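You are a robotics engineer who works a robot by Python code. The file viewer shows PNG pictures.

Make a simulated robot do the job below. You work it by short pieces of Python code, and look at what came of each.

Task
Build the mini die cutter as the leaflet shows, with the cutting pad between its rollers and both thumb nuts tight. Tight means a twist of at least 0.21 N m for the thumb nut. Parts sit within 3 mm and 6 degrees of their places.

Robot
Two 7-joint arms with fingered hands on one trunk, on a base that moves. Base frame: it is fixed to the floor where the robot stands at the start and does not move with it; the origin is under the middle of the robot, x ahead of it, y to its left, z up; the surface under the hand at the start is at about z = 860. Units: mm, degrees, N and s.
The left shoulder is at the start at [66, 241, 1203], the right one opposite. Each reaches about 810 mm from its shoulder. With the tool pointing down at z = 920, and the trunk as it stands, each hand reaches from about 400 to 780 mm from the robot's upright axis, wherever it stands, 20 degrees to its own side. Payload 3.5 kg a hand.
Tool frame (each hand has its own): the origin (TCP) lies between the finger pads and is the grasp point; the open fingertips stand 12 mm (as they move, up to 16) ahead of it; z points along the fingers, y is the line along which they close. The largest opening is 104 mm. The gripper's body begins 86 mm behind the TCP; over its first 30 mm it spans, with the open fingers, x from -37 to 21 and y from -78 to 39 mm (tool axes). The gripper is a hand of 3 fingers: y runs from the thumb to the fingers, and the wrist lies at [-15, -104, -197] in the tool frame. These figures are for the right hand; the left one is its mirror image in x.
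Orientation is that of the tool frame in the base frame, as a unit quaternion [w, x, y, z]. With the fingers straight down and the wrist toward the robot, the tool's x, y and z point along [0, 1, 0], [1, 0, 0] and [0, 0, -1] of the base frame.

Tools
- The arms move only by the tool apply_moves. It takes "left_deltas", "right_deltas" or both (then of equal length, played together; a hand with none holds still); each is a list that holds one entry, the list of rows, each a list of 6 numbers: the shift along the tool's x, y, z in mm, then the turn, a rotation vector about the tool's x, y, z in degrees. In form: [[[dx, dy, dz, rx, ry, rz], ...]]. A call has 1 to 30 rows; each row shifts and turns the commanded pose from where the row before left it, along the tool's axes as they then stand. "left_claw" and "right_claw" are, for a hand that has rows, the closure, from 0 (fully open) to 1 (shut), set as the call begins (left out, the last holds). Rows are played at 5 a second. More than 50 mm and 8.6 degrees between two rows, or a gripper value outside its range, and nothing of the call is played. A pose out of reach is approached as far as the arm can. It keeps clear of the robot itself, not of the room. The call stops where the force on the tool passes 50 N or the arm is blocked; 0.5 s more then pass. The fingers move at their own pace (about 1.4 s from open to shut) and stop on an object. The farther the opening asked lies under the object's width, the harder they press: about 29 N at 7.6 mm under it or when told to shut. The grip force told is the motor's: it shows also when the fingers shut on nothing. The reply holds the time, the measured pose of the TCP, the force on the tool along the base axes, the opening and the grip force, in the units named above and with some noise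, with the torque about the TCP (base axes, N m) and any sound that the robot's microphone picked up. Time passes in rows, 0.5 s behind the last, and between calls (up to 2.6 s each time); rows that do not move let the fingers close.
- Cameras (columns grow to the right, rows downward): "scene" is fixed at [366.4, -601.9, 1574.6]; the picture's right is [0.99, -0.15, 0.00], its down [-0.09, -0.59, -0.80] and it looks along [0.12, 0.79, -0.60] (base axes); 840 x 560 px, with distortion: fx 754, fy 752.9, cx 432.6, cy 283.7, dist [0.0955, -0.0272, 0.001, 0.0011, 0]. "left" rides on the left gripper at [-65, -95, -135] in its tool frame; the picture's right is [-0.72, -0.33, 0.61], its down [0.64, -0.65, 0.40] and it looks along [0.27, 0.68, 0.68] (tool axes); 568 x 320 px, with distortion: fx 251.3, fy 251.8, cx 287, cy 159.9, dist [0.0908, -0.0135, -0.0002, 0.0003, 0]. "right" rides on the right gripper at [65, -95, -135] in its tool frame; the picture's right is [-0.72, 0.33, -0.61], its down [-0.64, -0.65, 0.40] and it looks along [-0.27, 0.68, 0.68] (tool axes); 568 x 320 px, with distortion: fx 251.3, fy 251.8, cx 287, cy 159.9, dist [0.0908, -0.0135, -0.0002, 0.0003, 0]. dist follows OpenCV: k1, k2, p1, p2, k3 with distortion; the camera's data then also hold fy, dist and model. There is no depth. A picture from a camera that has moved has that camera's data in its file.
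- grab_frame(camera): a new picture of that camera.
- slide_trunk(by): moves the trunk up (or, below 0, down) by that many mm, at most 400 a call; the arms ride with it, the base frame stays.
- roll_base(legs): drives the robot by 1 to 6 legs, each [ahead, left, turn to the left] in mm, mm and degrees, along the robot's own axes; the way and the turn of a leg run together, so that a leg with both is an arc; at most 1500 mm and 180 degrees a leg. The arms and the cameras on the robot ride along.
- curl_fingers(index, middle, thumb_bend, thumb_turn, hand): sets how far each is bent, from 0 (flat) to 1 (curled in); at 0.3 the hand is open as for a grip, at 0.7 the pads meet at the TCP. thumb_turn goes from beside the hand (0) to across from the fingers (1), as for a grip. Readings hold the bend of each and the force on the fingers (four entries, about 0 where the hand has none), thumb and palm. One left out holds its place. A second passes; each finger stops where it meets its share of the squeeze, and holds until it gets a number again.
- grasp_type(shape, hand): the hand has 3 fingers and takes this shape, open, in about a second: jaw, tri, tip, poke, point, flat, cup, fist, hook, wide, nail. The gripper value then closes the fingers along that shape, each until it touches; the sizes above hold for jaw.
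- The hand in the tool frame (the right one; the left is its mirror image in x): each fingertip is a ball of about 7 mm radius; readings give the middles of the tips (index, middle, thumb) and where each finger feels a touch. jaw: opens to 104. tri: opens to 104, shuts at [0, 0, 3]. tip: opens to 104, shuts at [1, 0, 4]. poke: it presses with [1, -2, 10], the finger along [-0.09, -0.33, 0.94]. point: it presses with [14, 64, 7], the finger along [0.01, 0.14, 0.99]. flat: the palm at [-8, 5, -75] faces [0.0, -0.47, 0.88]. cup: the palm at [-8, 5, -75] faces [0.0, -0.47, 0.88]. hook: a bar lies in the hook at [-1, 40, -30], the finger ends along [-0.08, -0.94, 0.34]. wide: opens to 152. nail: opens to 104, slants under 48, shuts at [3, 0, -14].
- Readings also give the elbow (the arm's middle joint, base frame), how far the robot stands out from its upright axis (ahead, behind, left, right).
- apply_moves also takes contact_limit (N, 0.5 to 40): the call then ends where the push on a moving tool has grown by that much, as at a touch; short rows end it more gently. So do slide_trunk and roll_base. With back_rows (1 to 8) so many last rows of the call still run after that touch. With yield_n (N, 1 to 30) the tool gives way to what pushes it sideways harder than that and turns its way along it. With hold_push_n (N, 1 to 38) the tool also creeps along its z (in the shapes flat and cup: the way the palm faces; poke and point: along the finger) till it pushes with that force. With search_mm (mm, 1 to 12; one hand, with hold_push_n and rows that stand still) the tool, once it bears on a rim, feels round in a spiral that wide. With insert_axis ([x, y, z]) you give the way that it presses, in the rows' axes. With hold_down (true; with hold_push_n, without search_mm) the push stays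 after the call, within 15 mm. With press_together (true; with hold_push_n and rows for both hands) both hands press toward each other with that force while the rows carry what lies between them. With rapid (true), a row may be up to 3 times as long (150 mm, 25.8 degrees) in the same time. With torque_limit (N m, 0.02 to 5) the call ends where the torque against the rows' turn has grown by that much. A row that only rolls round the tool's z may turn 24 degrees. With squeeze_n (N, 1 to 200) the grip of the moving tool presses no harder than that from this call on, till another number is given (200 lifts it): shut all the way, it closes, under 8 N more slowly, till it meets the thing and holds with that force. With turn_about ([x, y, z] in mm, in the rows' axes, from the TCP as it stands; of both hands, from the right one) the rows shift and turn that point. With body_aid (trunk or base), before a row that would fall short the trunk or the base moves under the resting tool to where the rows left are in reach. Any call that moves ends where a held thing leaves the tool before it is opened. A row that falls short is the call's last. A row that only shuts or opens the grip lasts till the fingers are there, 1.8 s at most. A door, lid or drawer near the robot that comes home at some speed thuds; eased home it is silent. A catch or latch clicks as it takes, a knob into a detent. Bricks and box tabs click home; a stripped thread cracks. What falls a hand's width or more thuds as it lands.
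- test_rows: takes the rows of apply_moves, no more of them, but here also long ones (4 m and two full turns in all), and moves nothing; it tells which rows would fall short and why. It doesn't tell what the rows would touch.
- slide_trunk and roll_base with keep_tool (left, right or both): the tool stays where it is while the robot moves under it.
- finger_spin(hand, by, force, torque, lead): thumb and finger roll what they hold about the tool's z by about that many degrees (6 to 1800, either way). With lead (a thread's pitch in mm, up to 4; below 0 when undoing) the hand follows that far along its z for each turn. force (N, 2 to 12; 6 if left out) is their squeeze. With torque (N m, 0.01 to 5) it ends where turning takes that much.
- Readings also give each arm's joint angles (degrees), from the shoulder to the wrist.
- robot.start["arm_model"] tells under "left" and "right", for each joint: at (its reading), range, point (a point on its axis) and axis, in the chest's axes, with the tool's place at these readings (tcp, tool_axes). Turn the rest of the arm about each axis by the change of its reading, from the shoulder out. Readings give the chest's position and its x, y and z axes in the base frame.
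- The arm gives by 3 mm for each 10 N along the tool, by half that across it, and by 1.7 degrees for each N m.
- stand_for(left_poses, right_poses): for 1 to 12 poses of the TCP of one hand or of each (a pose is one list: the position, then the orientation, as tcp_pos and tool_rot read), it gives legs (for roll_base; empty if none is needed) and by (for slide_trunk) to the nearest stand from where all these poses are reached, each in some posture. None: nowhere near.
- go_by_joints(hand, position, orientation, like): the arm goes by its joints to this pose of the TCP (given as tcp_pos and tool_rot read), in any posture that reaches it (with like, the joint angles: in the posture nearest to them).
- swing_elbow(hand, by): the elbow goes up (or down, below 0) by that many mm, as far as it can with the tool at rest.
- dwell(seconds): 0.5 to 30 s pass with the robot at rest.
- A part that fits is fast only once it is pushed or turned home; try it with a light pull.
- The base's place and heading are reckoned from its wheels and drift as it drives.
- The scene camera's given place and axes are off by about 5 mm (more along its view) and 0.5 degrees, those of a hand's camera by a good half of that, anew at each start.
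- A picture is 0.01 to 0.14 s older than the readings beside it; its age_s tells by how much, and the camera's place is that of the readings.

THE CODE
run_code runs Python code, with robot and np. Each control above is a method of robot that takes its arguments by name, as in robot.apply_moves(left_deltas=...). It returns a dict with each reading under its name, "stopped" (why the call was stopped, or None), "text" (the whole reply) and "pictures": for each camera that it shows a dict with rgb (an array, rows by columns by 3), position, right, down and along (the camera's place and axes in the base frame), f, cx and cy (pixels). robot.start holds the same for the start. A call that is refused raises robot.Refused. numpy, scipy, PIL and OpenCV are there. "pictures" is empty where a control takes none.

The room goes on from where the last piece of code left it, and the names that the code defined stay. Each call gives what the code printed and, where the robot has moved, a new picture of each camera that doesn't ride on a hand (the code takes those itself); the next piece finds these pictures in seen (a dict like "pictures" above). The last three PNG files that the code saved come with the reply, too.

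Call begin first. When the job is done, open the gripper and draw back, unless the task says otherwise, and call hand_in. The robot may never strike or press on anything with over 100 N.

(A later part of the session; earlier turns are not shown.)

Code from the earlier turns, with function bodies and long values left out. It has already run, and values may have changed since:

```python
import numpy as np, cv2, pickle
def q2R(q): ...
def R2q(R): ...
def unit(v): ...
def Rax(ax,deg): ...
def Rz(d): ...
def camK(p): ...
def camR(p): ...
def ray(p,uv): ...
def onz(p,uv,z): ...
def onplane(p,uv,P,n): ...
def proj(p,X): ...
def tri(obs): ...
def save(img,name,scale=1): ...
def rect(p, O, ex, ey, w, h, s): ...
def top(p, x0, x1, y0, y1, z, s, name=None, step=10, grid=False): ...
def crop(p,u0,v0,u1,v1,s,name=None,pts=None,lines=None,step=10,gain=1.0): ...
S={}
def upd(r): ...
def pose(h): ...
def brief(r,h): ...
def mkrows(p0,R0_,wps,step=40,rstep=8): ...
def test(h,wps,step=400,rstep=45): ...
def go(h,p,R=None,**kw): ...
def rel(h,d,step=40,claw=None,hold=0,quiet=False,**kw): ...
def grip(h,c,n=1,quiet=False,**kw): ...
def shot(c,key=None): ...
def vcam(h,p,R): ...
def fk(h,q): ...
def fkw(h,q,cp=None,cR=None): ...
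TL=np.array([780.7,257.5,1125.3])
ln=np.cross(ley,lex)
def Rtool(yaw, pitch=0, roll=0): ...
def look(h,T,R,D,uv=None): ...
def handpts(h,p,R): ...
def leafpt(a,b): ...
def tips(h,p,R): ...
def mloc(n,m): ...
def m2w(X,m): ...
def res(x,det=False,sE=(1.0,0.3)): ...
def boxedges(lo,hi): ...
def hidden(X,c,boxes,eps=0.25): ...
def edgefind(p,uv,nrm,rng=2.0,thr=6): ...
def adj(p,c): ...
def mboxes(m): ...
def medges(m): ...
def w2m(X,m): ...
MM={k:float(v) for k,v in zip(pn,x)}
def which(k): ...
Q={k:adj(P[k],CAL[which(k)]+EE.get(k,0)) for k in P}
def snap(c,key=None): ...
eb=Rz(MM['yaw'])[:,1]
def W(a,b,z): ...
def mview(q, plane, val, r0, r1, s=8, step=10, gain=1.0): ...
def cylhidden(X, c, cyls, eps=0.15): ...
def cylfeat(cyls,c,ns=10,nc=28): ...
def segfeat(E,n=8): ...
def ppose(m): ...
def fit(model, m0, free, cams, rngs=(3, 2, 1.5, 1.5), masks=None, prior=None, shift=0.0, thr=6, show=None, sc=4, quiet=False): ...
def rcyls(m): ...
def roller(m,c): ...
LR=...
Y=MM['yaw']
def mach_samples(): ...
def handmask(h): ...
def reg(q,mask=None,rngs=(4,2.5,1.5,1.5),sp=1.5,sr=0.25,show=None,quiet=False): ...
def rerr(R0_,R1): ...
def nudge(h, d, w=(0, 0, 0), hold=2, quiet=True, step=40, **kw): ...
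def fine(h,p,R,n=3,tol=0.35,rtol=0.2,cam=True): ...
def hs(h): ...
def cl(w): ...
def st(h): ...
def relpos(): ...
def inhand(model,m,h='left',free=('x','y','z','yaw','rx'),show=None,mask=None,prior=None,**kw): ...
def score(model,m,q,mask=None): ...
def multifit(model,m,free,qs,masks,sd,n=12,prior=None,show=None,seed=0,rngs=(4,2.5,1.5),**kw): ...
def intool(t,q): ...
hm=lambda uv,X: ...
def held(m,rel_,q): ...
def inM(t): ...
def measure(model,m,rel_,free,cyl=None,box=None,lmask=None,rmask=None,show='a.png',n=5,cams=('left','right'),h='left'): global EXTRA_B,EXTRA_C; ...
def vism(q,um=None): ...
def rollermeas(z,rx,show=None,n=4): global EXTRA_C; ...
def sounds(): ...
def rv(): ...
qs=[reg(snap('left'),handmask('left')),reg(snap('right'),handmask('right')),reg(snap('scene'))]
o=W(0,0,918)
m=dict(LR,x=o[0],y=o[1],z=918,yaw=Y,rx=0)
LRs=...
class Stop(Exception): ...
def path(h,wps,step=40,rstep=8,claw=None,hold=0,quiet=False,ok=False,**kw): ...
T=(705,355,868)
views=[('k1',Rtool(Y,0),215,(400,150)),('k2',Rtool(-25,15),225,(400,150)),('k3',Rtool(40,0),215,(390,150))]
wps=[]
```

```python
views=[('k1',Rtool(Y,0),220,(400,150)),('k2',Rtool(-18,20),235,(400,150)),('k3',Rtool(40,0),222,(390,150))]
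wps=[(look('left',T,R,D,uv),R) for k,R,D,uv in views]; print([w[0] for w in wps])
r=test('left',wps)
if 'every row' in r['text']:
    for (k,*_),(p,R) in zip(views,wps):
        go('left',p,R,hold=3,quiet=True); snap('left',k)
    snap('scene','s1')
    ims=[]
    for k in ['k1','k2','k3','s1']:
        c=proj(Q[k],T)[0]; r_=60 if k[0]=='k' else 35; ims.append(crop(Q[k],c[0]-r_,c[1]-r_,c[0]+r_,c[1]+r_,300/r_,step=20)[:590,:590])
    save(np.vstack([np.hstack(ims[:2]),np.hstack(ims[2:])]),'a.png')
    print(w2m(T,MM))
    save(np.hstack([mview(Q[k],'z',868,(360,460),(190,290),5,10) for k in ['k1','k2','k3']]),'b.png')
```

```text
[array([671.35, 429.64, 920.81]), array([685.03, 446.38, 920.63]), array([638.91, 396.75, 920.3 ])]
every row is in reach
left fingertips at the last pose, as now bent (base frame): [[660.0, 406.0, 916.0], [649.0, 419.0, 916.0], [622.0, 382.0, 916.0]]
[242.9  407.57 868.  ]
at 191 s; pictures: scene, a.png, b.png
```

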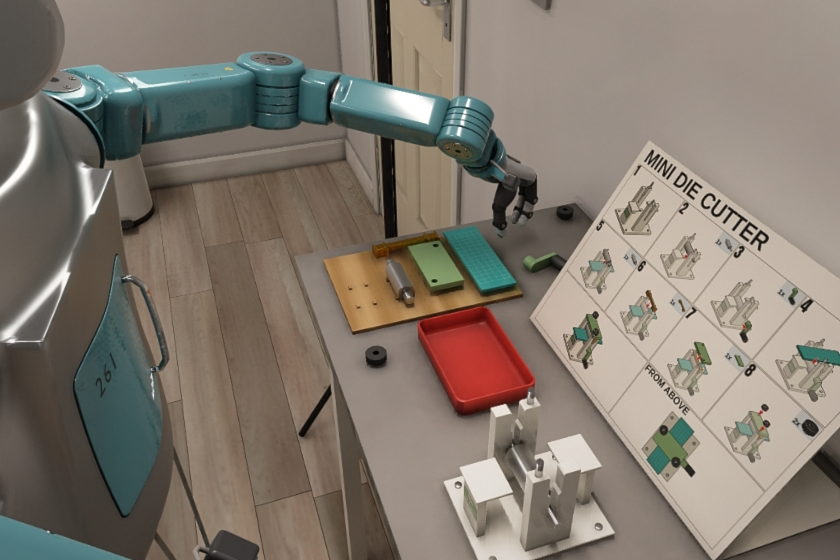

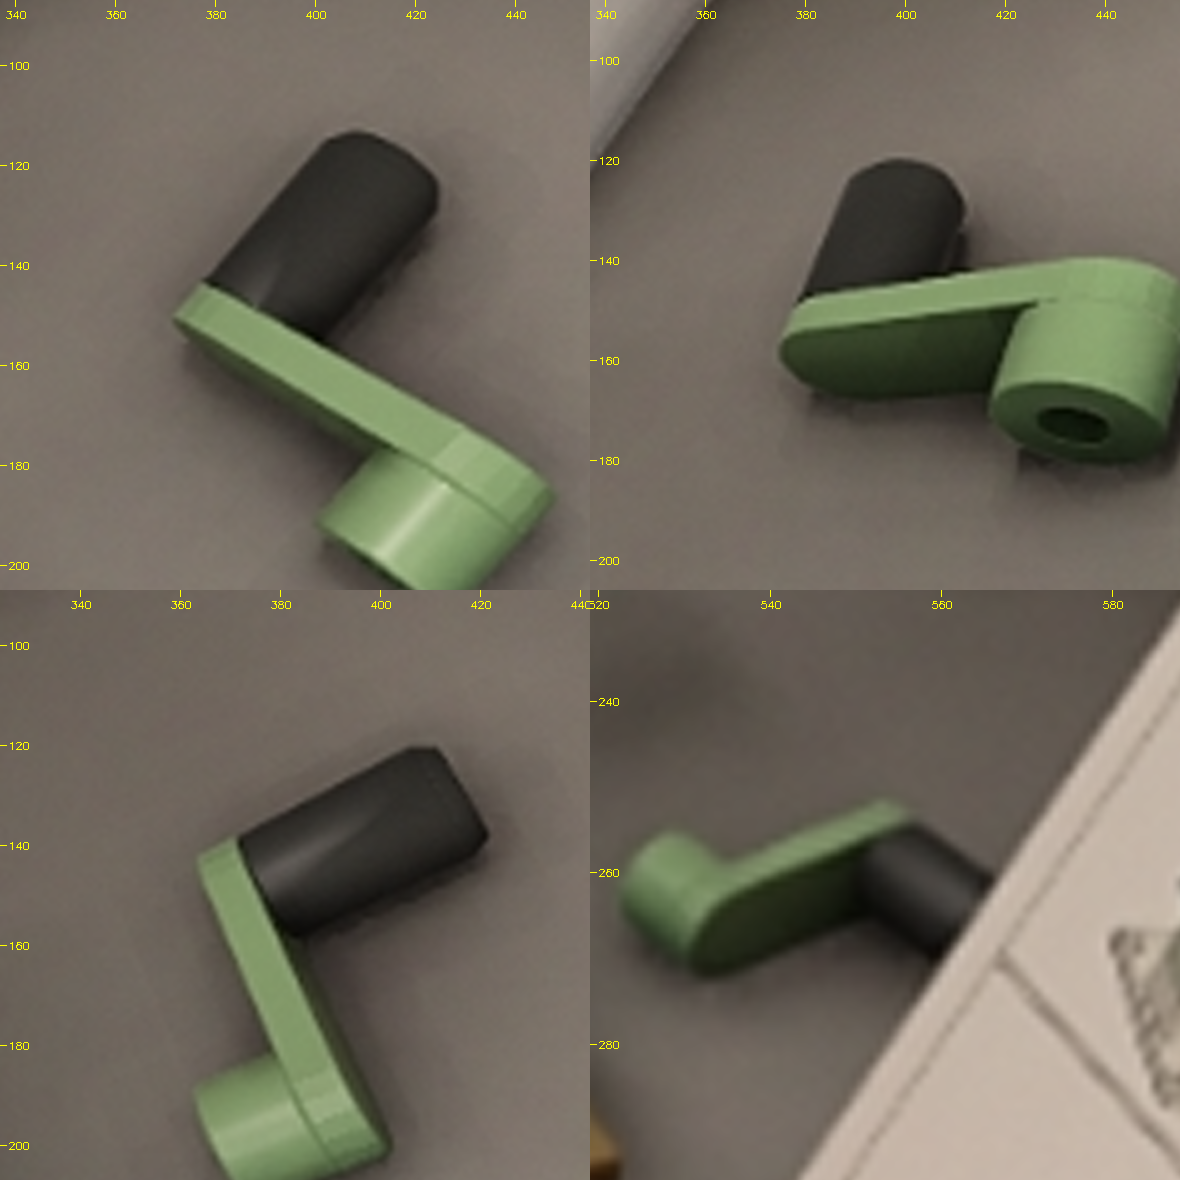

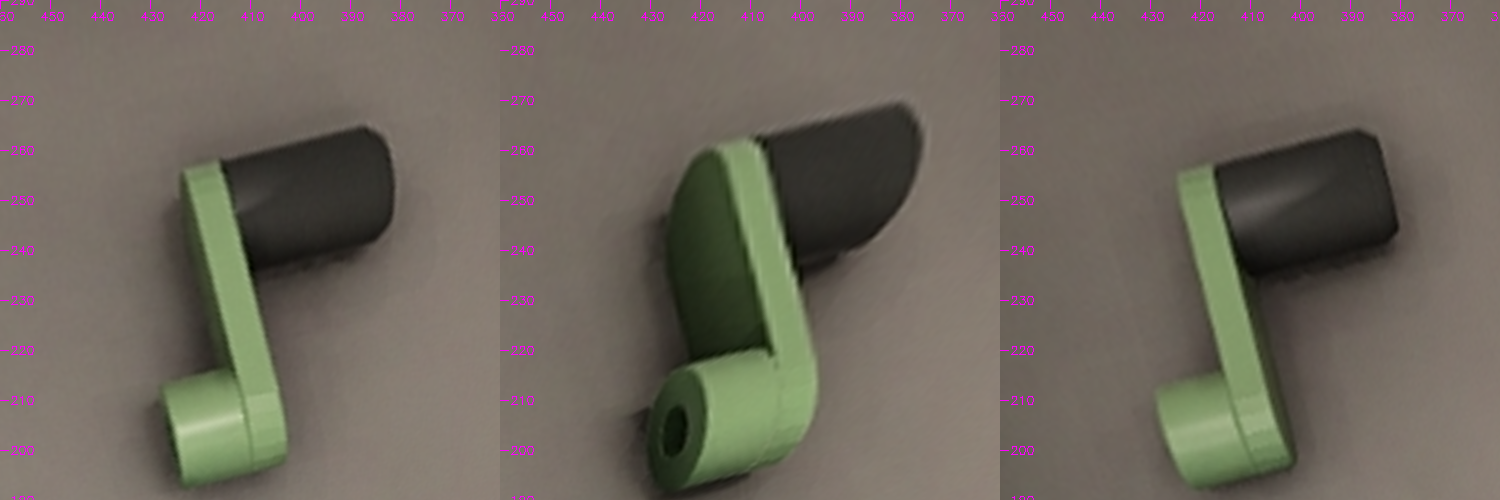

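```python
def crank(m,c):
    r,L,h1,h2,h3=m['r'],m['L'],m['h1'],m['h2'],m['h3']
    C=[(-h2,0,r),(-h3+1.5,-h1,m['rh'],L,0)]; B=[(np.array([0,-h2,-r]),np.array([L,-h1,r]))]
    X,T=cylfeat([C[0],(-h3+1.5,-h2,m['rh'],L,0)],c,ns=10,nc=36)
    E=[((0,y,z),(L,y,z)) for y in(-h1,-h2) for z in(-r,r)]; X2,T2=segfeat(E,12)
    a=np.linspace(0,2*np.pi,20,endpoint=False); X3=np.stack([m['rb']*np.cos(a),0*a,m['rb']*np.sin(a)],1); T3=np.stack([-np.sin(a),0*a,np.cos(a)],1)
    a=np.linspace(-1.4,1.4,14); X4=np.stack([L+r*np.cos(a),0*a-h1,r*np.sin(a)],1); T4=np.stack([-np.sin(a),0*a,np.cos(a)],1)
    X=np.vstack([X,X2,X3,X4]);T=np.vstack([T,T2,T3,T4])
    inner=(np.abs(X[:,1]+h2)<1e-6)&(X[:,0]>0.5)&(X[:,0]<r+0.1)&(np.abs(X[:,2])<r-0.05)
    return X,T,~cylhidden(X,c,C)&~hidden(X,c,B,0.15)&~inner
o=W(202.5,425.5,868)
CK=fit(crank,dict(x=o[0],y=o[1],z=868,yaw=Y+14,rx=0,ry=0,r=10,rh=10,rb=4.2,L=44,h1=14,h2=21,h3=52),['x','y','z','yaw','r','rh','rb','L','h1','h2','h3'],[Q[k] for k in['k1','k2','k3','s1']],rngs=(4,3,2,1.5,1.5),shift=0.8,show='a.png')
```

```text
cam 0 158 med 0.29 [ 0.06 -0.2  -0.08]
  cam 1 162 med 0.21 [ 0.03 -1.14 -0.15]
  cam 2 121 med 0.15 [-0.08  1.93 -0.19]
  cam 3 141 med 0.24 [-0.02  0.18  1.77]
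{'x': (661.23, 0.3), 'y': (364.42, 0.46), 'z': (870.32, 0.59), 'yaw': (25.43, 0.1), 'r': (9.78, 0.04), 'rh': (9.76, 0.06), 'rb': (4.02, 0.08), 'L': (38.48, 0.14), 'h1': (13.72, 0.09), 'h2': (20.65, 0.09), 'h3': (52.16, 0.19)}
at 191 s; pictures: a.png
```

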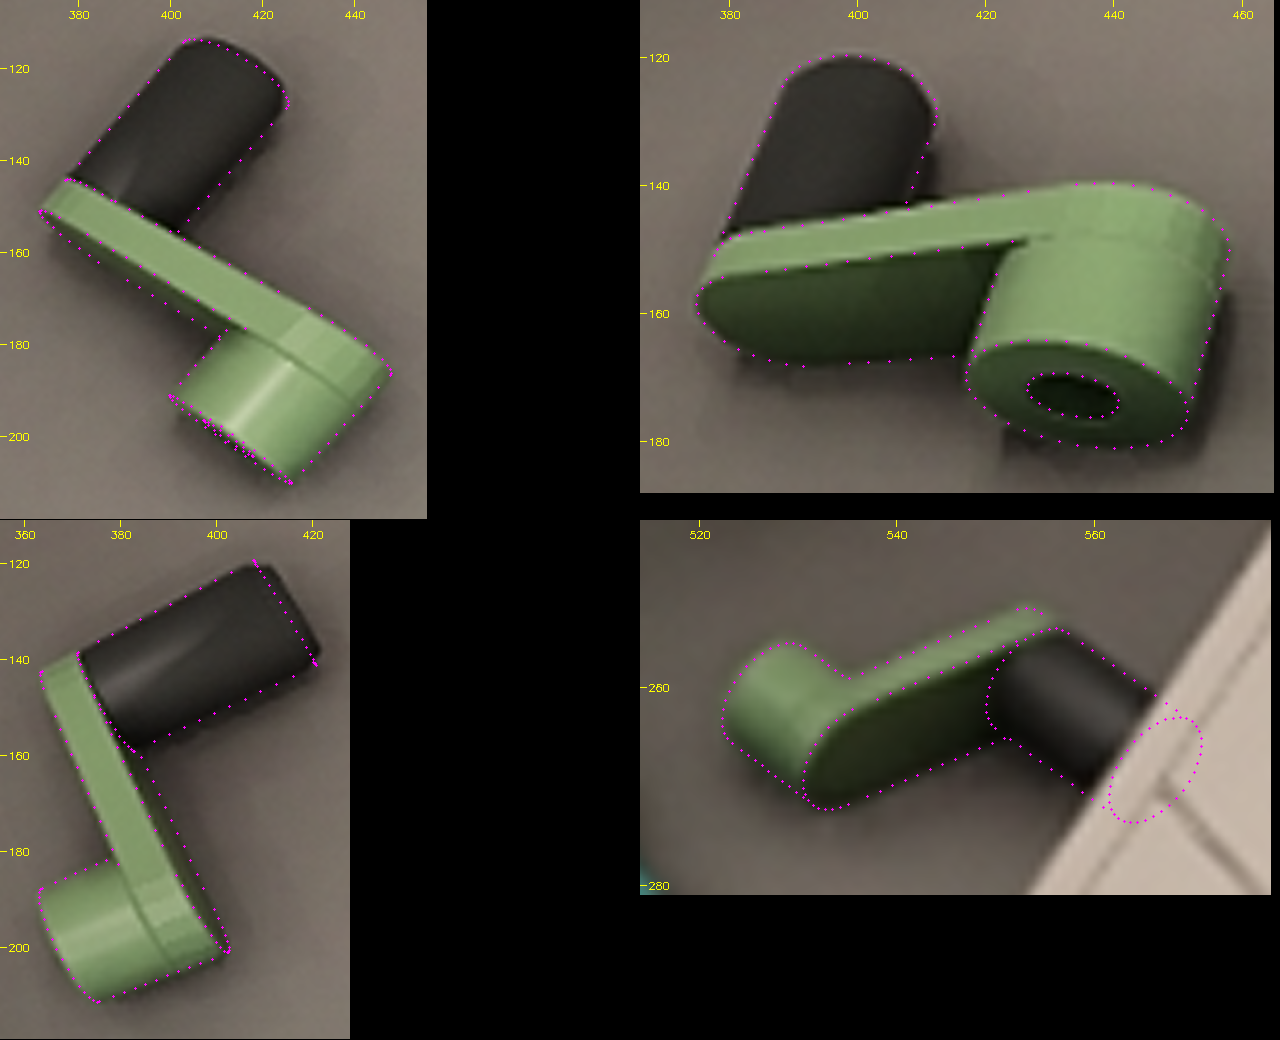

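```python
CK.update(r=9.9,rh=9.9,L=38.7,h1=13.9,h2=20.9,h3=52.6,z=869.8)
o,Rk=ppose(CK); pg=o+Rk@[CK['L'],-39,0]; R=Rtool(CK['yaw']); print(pg)
r=test('left',[(pg+[0,0,50],R),(pg+[0,0,2],R)])
go('left',pg+[0,0,45],R,claw=cl(32),hold=3)
q=snap('left'); hk=lambda uv,X:(uv[:,0]>325)|((uv[:,0]>300)&(uv[:,1]<222))
t=fit(crank,CK,['x','y','z','yaw'],[q],masks=[hk],prior=dict(z=1),rngs=(4,3,2,1.5),show='a.png')
o,Rk=ppose(t); d=o+Rk@[CK['L'],-39,3]-q['tcp']; w=rerr(q['R'],Rtool(t['yaw'])); print(d,w); save(q['rgb'],'b.png',2)
```

```text
[712.93 345.82 869.8 ]
every row is in reach
left fingertips at the last pose, as now bent (base frame): [[736.0, 350.0, 868.0], [729.0, 366.0, 868.0], [693.0, 336.0, 869.0]]
left t 192.3 stop: None pos [713.3 345.5 916.4] y [0.903, 0.429, 0.007] z [0.004, 0.007, -1.0] F [1.0, 0.2, 0.0] T [0.03, 0.02, 0.02] open 31.2 gf 0.0
   > left joints allow a turn about the tool's z of: [40.0, -30.0]
  cam 0 61 med 0.23 []
{'x': (661.8, 0.11), 'y': (363.89, 0.23), 'z': (871.8, 0.39), 'yaw': (24.72, 0.18)}
[ -0.57  -0.45 -42.81] [-0.33  0.13 -0.73]
at 192 s; pictures: scene, a.png, b.png
```

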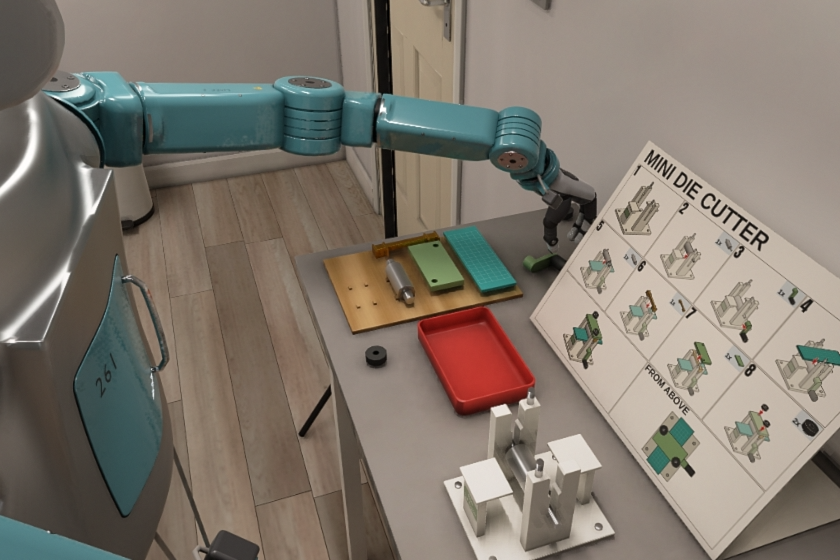

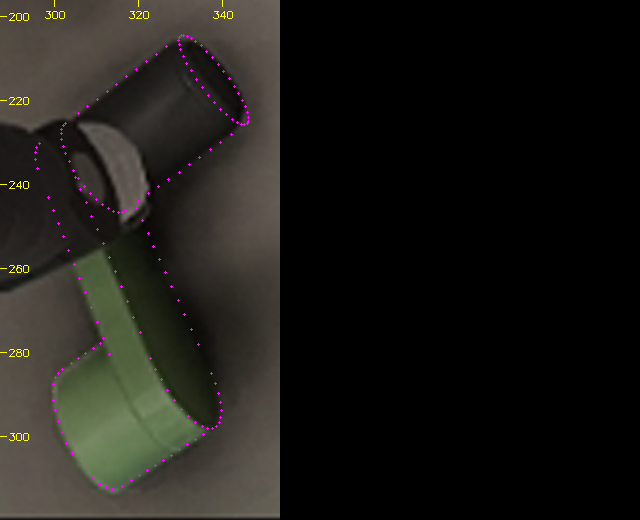

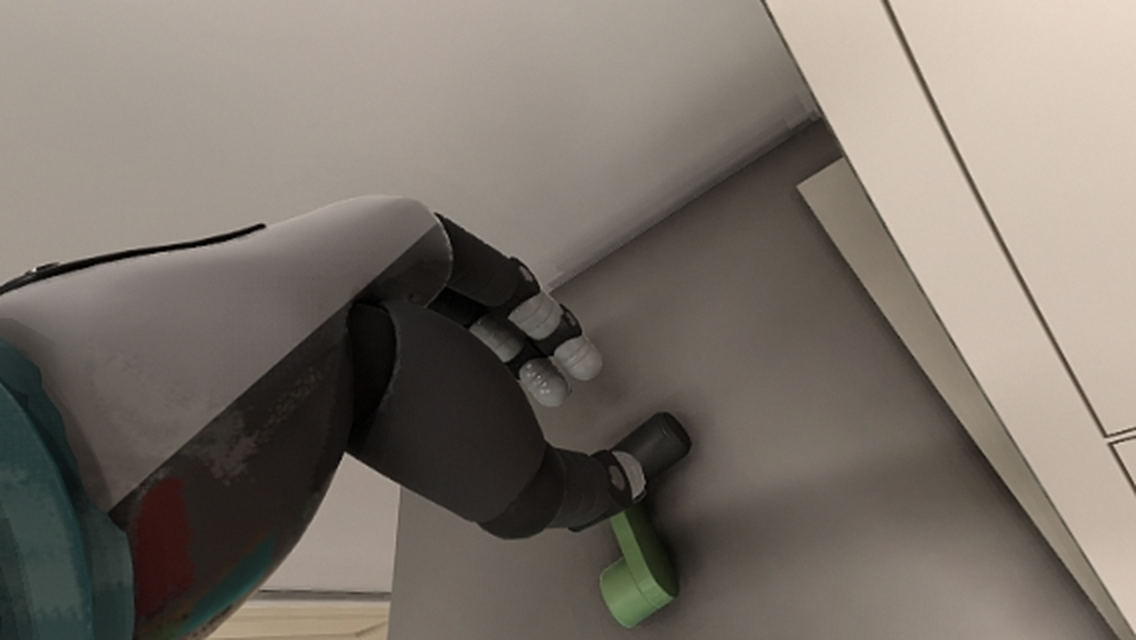

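```python
nudge('left',[d[0],d[1],-33],[w[0],w[1],-0.4],step=6,contact_limit=3,hold=0)
r=nudge('left',[0,0,-14],step=1,contact_limit=2.5,quiet=False,hold=0); upd(robot.dwell(seconds=0.6)); hs('left'); print(S['left_tcp_pos'],S.get('left_touch'))
q=snap('left'); t=fit(crank,CK,['x','y','z','yaw'],[q],masks=[hk],prior=dict(z=1),rngs=(4,3,2,1.5),show='a.png')
o,Rk=ppose(t); print('handle in tool',q['R'].T@(o+Rk@[CK['L'],-39,0]-q['tcp']))
```

```text
left t 197.2 stop: stopped in row 13 (left hand): the force on the tool changed by as much as was asked; the commanded pose now lies on the row's line, as far along as the tool got pos [712.6 345.3 872.6] y [0.905, 0.425, -0.007] z [-0.007, -0.003, -1.0] F [-0.2, -0.2, 0.9] T [-0.02, -0.04, 0.0] open 31.3 gf 0.0
   > left joints allow a turn about the tool's z of: [30.0, -20.0]
   > stopped in row 13 (left hand): the force on the tool changed by as much as was asked; the commanded pose now lies on the row's line, as far along as the tool got
  tips [[-6.2, 22.2, 4.1], [11.0, 23.9, 4.3], [-0.7, -24.2, 3.3]] ff [0.4, 0.0, 0.0, 0.0, 0.0, 0.0] open 31.3 gf 0.0 F [1.0, 0.3, -0.4] T [0.0, -0.02, 0.03] q [79.9, 24.6, -78.1, 36.3, 50.4, -52.1, 47.6]
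[712.6, 345.4, 872.6] [[-9.8, 24.1, 11.6], None, None]
{'x': (661.23, 10.0), 'y': (364.42, 10.0), 'z': (869.8, 1.0), 'yaw': (25.43, 10.0)}
handle in tool [ 1.71 -0.43  2.6 ]
at 198 s; pictures: scene, a.png
```

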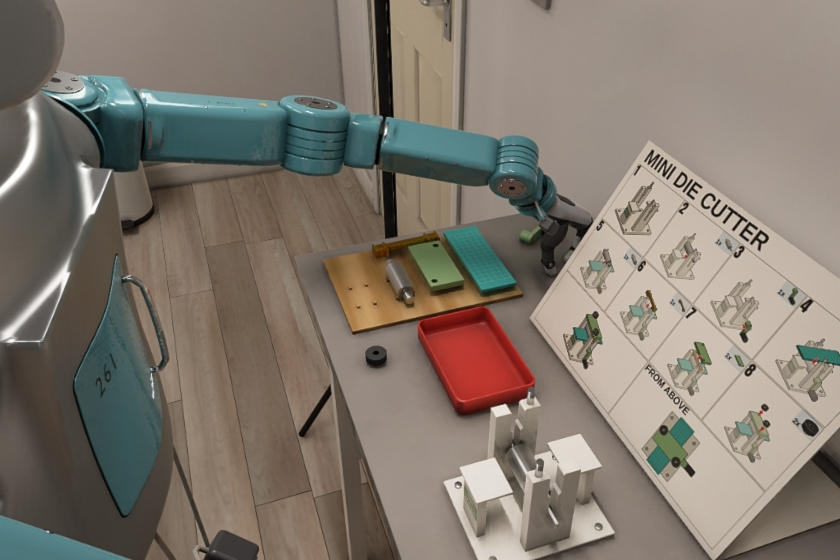

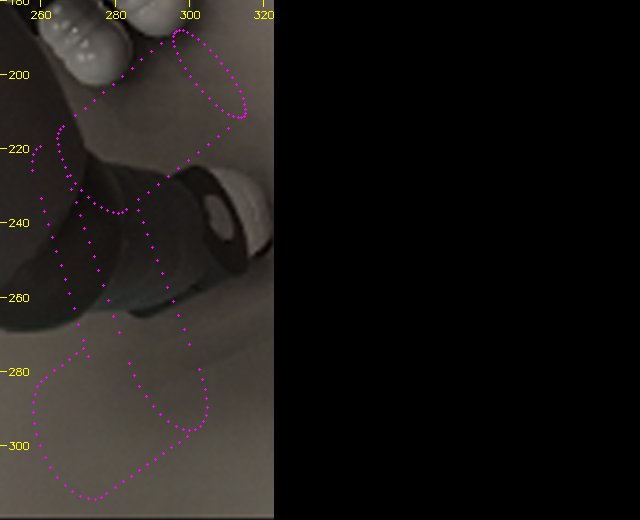

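```python
print(sounds())
nudge('left',[0,0,60],step=15,hold=3,quiet=False); hs('left')
q=snap('scene','s2'); crop(q,490,190,610,300,8,'a.png'); ql=snap('left'); save(ql['rgb'],'b.png',2)
```

```text
[]
left t 199.2 stop: None pos [713.2 345.3 934.3] y [0.905, 0.425, -0.007] z [-0.007, -0.003, -1.0] F [0.7, -0.5, -0.6] T [0.02, -0.01, 0.02] open 31.3 gf 0.0
   > left joints allow a turn about the tool's z of: [40.0, -30.0]
  tips [[-6.2, 22.2, 4.1], [11.0, 23.9, 4.3], [-0.7, -24.2, 3.3]] ff [0.1, 0.0, 0.1, 0.0, 0.0, 0.0] open 31.3 gf 0.0 F [0.7, -0.5, -0.6] T [0.02, -0.01, 0.02] q [84.5, 28.7, -76.2, 44.8, 50.4, -60.5, 47.9]
at 199 s; pictures: scene, a.png, b.png
```

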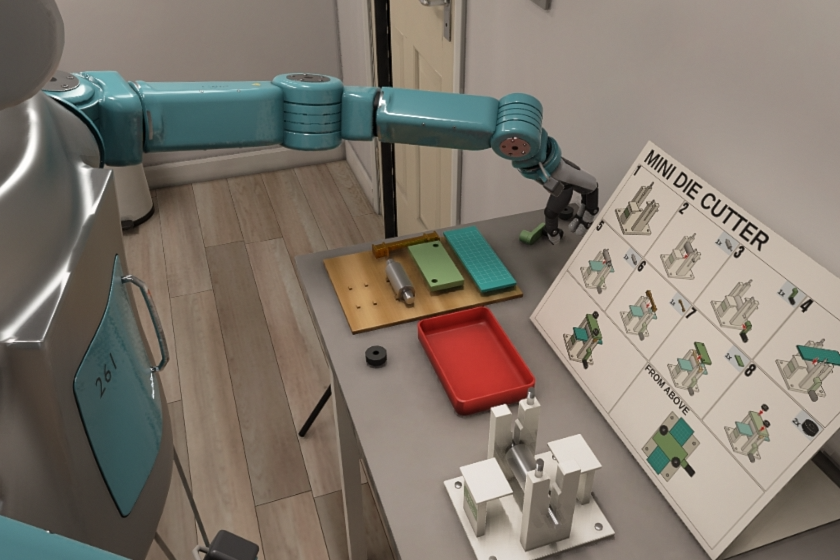

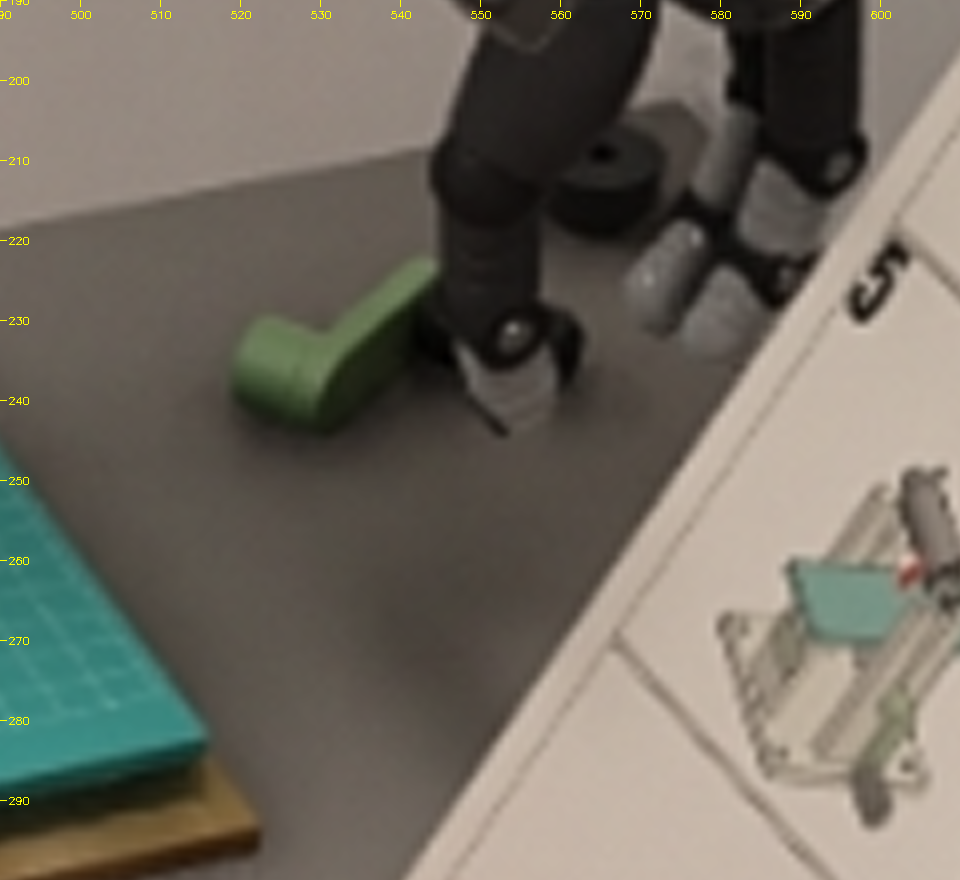

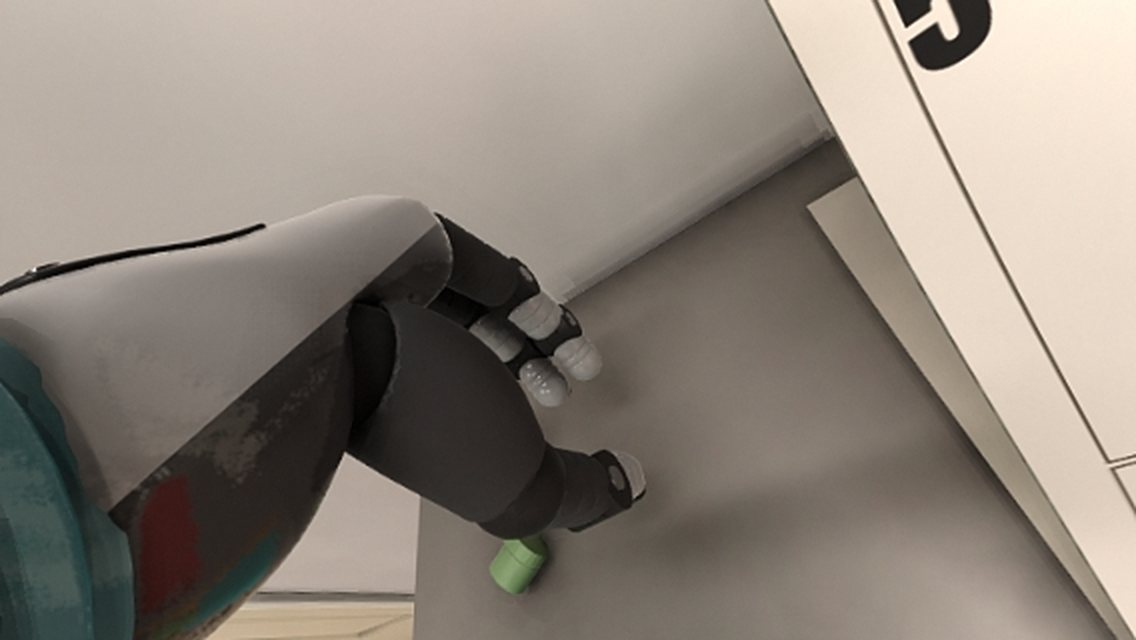

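```python
q=Q['s2']; hub=onz(q,(525,237),870); hd=onz(q,(545,228),870); print(hub,hd)
T=(hub+hd)/2
views=[('k4',Rtool(35,5),235,(390,150)),('k5',Rtool(5,20),250,(390,150))]
wps=[(look('left',T,R,D,uv),R) for k,R,D,uv in views]; print([w[0] for w in wps])
r=test('left',[(pose('left')[0]+[-30,30,20],None)]+wps)
if 'every row' in r['text']:
    nudge('left',[-30,30,20],hold=0)
    for (k,*_),(p,R) in zip(views,wps):
        go('left',p,R,hold=3,quiet=True); snap('left',k)
    snap('scene','s3')
    a=w2m(T,MM); print(a)
    save(np.hstack([mview(Q[k],'z',870,(a[1]-50,a[1]+50),(a[0]-50,a[0]+50),5,10) for k in ['k4','k5','s3']]),'b.png')
```

```text
[674.05 430.14 870.  ] [714.55 452.25 870.  ]
[array([621.66, 481.91, 930.35]), array([625.53, 511.13, 928.08])]
every row is in reach
left fingertips at the last pose, as now bent (base frame): [[649.0, 508.0, 930.0], [648.0, 525.0, 930.0], [604.0, 510.0, 915.0]]
[249.02 494.21 870.  ]
at 203 s; pictures: scene, b.png
```

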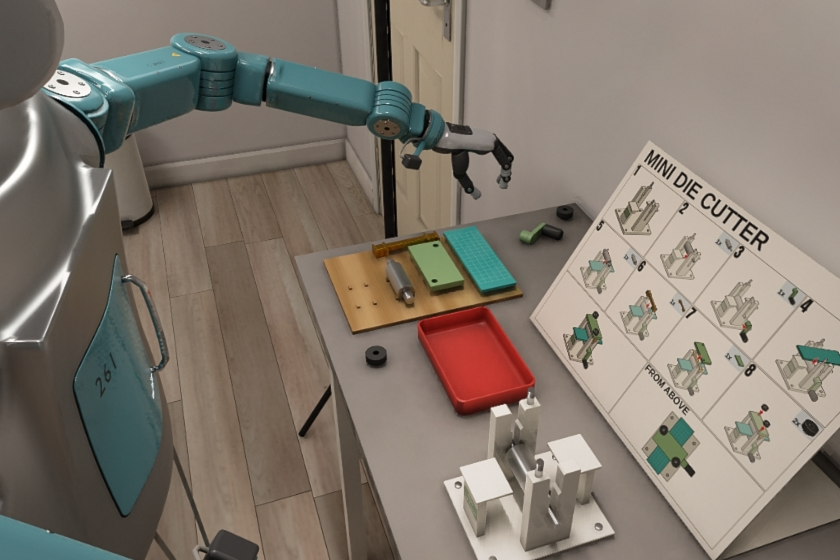

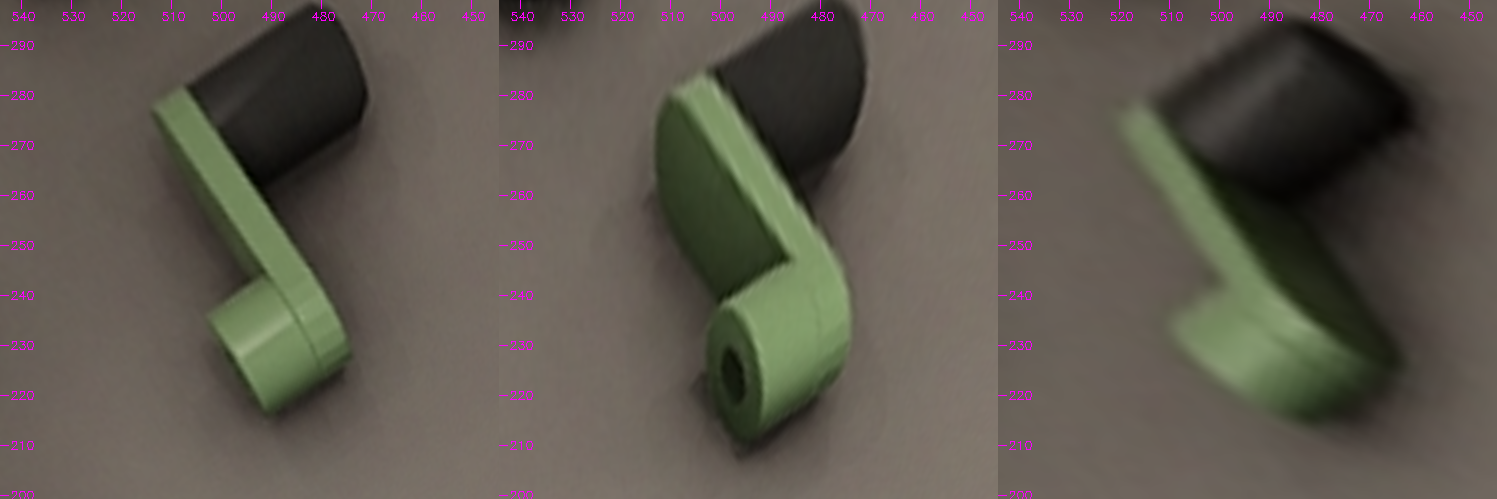

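```python
o=W(224.5,497,869.8)
CK=fit(crank,dict(CK,x=o[0],y=o[1],yaw=Y+33.5),['x','y','z','yaw'],[Q[k] for k in['k4','k5','s3']],rngs=(4,3,2,1.5,1.5),shift=0.8,prior=dict(z=1),show='a.png')
CK['z']=869.8
o,Rk=ppose(CK); pg=o+Rk@[CK['L'],-39,0]; R=Rtool(CK['yaw']); print(pg)
r=test('left',[(pg+[-30,0,70],R),(pg+[0,0,45],R),(pg+[0,0,2],R)])
print(S['chest position'],S['trunk travel left (down, up)'])
```

```text
cam 0 156 med 0.32 [-1.15 -0.44  0.06]
  cam 1 161 med 0.16 [0.17 0.26 0.  ]
  cam 2 159 med 0.12 [0.26 0.08 0.08]
{'x': (671.43, 0.41), 'y': (439.85, 0.4), 'z': (867.87, 0.34), 'yaw': (45.48, 0.09)}
[726.38 440.09 869.8 ]
left hand would fall short: row 2, 3 (row 2: the arm is stretched; short by 19.0 mm and 0.0 degrees; the last pose is in reach with the trunk moved by -150.0 mm; with body_aid the robot looks for a place from which the rows are in reach)
left fingertips at the last pose, as now bent (base frame): [[746.0, 454.0, 866.0], [734.0, 466.0, 866.0], [709.0, 425.0, 867.0]]
[45.5, 0.9, 1206.9] [-301.0, 453.0]
at 203 s; pictures: scene, a.png
```

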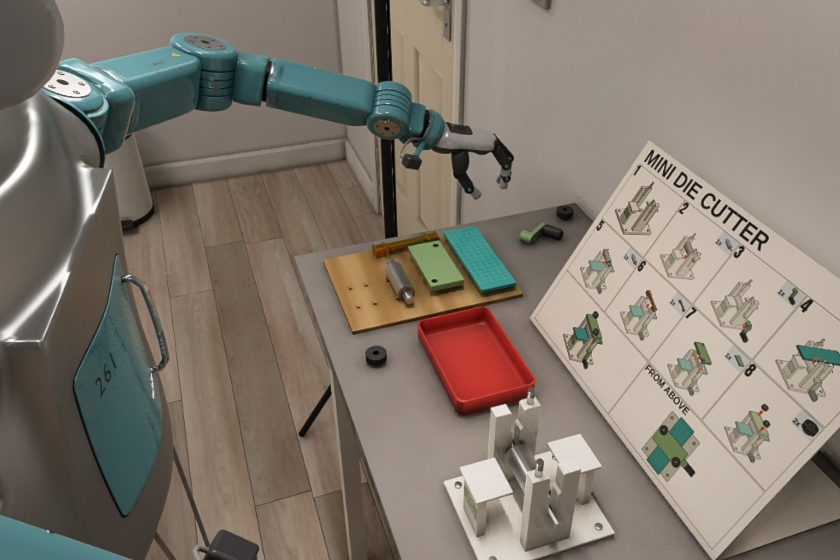

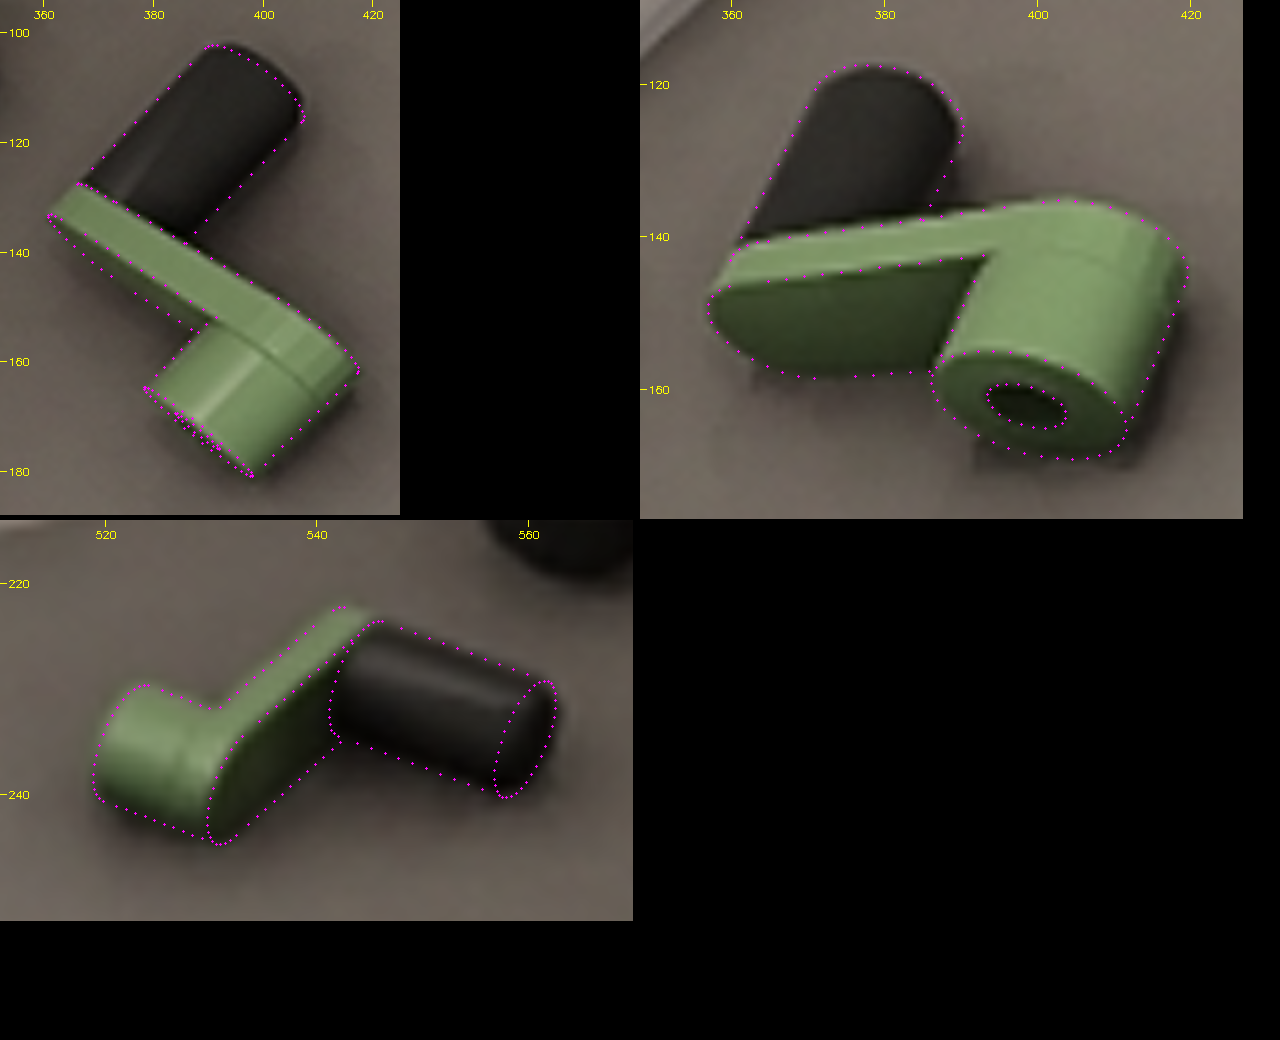

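```python
go('left',(620,450,1000),Rtool(25,5),quiet=True)
r=upd(robot.slide_trunk(by=-150,keep_tool='both')); brief(r,'left'); brief(r,'right')
print(S['chest position'],S['chest axes'],S['left_elbow'],S['right_elbow'],S['stands out'],S['robot x, y, heading'])
r=test('left',[(pg+[-30,0,70],R),(pg+[0,0,45],R),(pg+[0,0,2],R)])
print(robot.stand_for(left_poses=[[767,500,872]+R2q(Rtool(25))])['text'])
```

```text
left t 205.9 stop: None pos [617.4 449.9 997.1] y [0.902, 0.421, 0.09] z [0.083, 0.034, -0.996] F [0.0, -0.2, 0.6] T [0.0, -0.04, -0.02] open 31.3 gf 0.0
   > right hand out of reach, approached as far as the arm can: row 1
right t 205.9 stop: None pos [ 428.3 -401.1 1079. ] y [0.966, 0.002, 0.257] z [0.257, 0.005, -0.966] F [-0.1, 0.1, 0.2] T [0.01, 0.03, 0.02] open 9.4 gf 0.1
   > right hand out of reach, approached as far as the arm can: row 1
[50.4, 0.9, 1188.0] [[0.9897, 0.0, -0.1435], [0.0, 1.0, 0.0], [0.1435, 0.0, 0.9897]] [232.3, 494.5, 1160.7] [67.0, -420.4, 1427.6] [670.0, 240.0, 560.0, 491.0] [0.4, -2.1, -0.1]
left hand would fall short: row 2, 3 (row 2: the arm is stretched; short by 11.0 mm and 0.0 degrees; the last pose is in reach with the trunk moved by -150.0 mm; with body_aid the robot looks for a place from which the rows are in reach)
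left fingertips at the last pose, as now bent (base frame): [[747.0, 453.0, 868.0], [735.0, 465.0, 868.0], [710.0, 424.0, 869.0]]
legs: [[150.0, 150.0, 0.0]]
by: 0.0
at 206 s; pictures: scene
```

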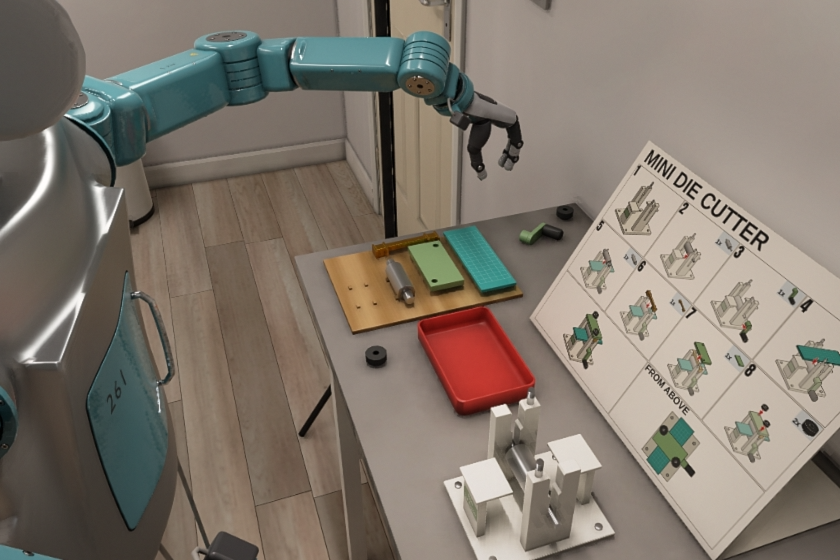

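```python
print(S['right_joint angles'])
r=upd(robot.swing_elbow(hand='right',by=-300)); brief(r,'right'); print(S['right_joint angles'],S['right_elbow'])
r=upd(robot.slide_trunk(by=-130,keep_tool='left')); brief(r,'left'); brief(r,'right')
print(S['chest position'],S['chest axes'],S['left_elbow'],S['right_elbow'],S['stands out'],S['robot x, y, heading'])
r=test('left',[(pg+[-30,0,70],R),(pg+[0,0,45],R),(pg+[0,0,2],R)])
```

```text
[14.8, 146.6, -31.2, 134.5, 164.7, 8.6, -29.2]
right t 206.3 stop: None pos [ 428.4 -401.1 1078.9] y [0.966, 0.002, 0.257] z [0.257, 0.007, -0.966] F [0.4, -0.4, 0.2] T [-0.01, -0.02, 0.0] open 9.4 gf 0.0
   > right hand out of reach, approached as far as the arm can: row 1
[14.8, 146.6, -31.2, 134.5, 164.7, 8.7, -29.1] [67.0, -420.4, 1427.6]
left t 208.9 stop: None pos [618.4 450.7 998.6] y [0.904, 0.419, 0.09] z [0.084, 0.032, -0.996] F [0.2, -0.3, -0.3] T [0.0, -0.01, 0.0] open 31.3 gf 0.1
   > the right hand was carried 15.0 mm aside
right t 208.9 stop: None pos [ 444.3 -403.3  928.1] y [0.98, 0.006, 0.197] z [0.197, 0.015, -0.98] F [-0.7, -0.1, -1.0] T [-0.04, -0.01, 0.01] open 9.4 gf 0.1
   > the right hand was carried 15.0 mm aside
[100.2, -0.1, 1055.2] [[0.9603, 0.0, -0.2791], [0.0, 1.0, 0.0], [0.2791, 0.0, 0.9603]] [267.7, 505.5, 1068.3] [99.9, -421.2, 1292.0] [669.0, 240.0, 573.0, 494.0] [0.4, -2.1, -0.1]
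every row is in reach
left fingertips at the last pose, as now bent (base frame): [[746.0, 453.0, 866.0], [734.0, 465.0, 866.0], [709.0, 424.0, 867.0]]
at 209 s; pictures: scene
```

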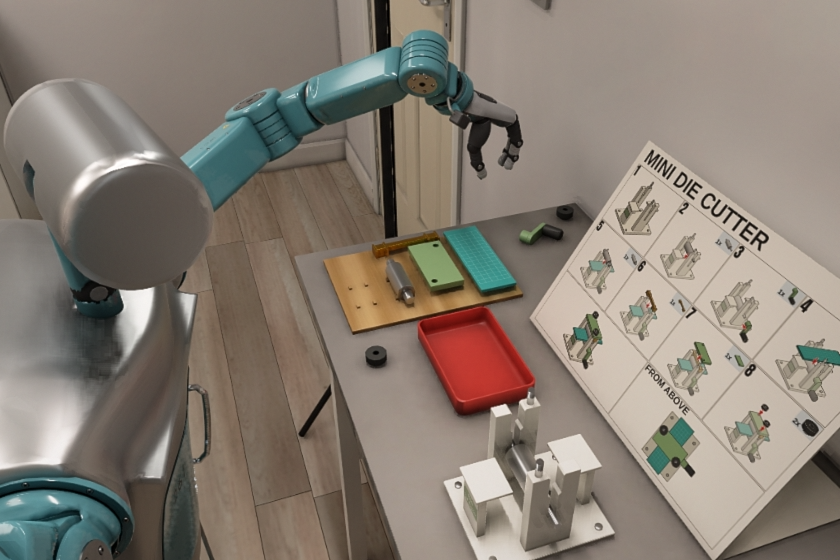

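```python
path('left',[(pg+[-30,0,70],R),(pg+[0,0,45],R)],hold=3)
def ckfit(show=None):
    q=snap('left'); t=fit(crank,CK,['x','y','z','yaw'],[q],masks=[hk2],prior=dict(z=0.7),rngs=(4,3,2,1.5),show=show); s=score(crank,t,q,hk2)
    o,Rk=ppose(t); d=o+Rk@[CK['L'],-39,3]-q['tcp']; w=rerr(q['R'],Rtool(t['yaw'])); print('score',round(s,2),d,w); return s,d,w,q
hk2=lambda uv,X:(uv[:,0]>325)|((uv[:,0]>292)&(uv[:,1]<220)&(uv[:,1]>195))|(uv[:,1]>272)
s,d,w,q=ckfit('a.png')
assert s>0.4
nudge('left',[d[0],d[1],-20],[w[0],w[1],w[2]*0.5],step=6,contact_limit=3,hold=3)
s,d,w,q=ckfit('b.png'); save(q['rgb'],'c.png',2)
```

```text
left t 210.4 stop: None pos [727.3 439.5 911.6] y [0.703, 0.711, -0.0] z [-0.008, 0.007, -1.0] F [0.2, 0.4, -0.4] T [0.03, -0.02, -0.02] open 31.3 gf 0.0
   > left joints allow a turn about the tool's z of: [60.0, -30.0]
  cam 0 95 med 0.16 []
{'x': (670.78, 0.06), 'y': (438.43, 0.19), 'z': (870.55, 0.29), 'yaw': (44.45, 0.15)}
score 0.68 [ -1.71  -2.3  -37.87] [-0.23 -0.38 -0.9 ]
  cam 0 78 med 0.13 []
{'x': (670.55, 0.06), 'y': (437.97, 0.19), 'z': (870.28, 0.26), 'yaw': (44.74, 0.15)}
score 0.72 [  0.45   0.4  -19.94] [-0.08  0.18 -0.21]
at 212 s; pictures: scene, a.png, b.png, c.png
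```

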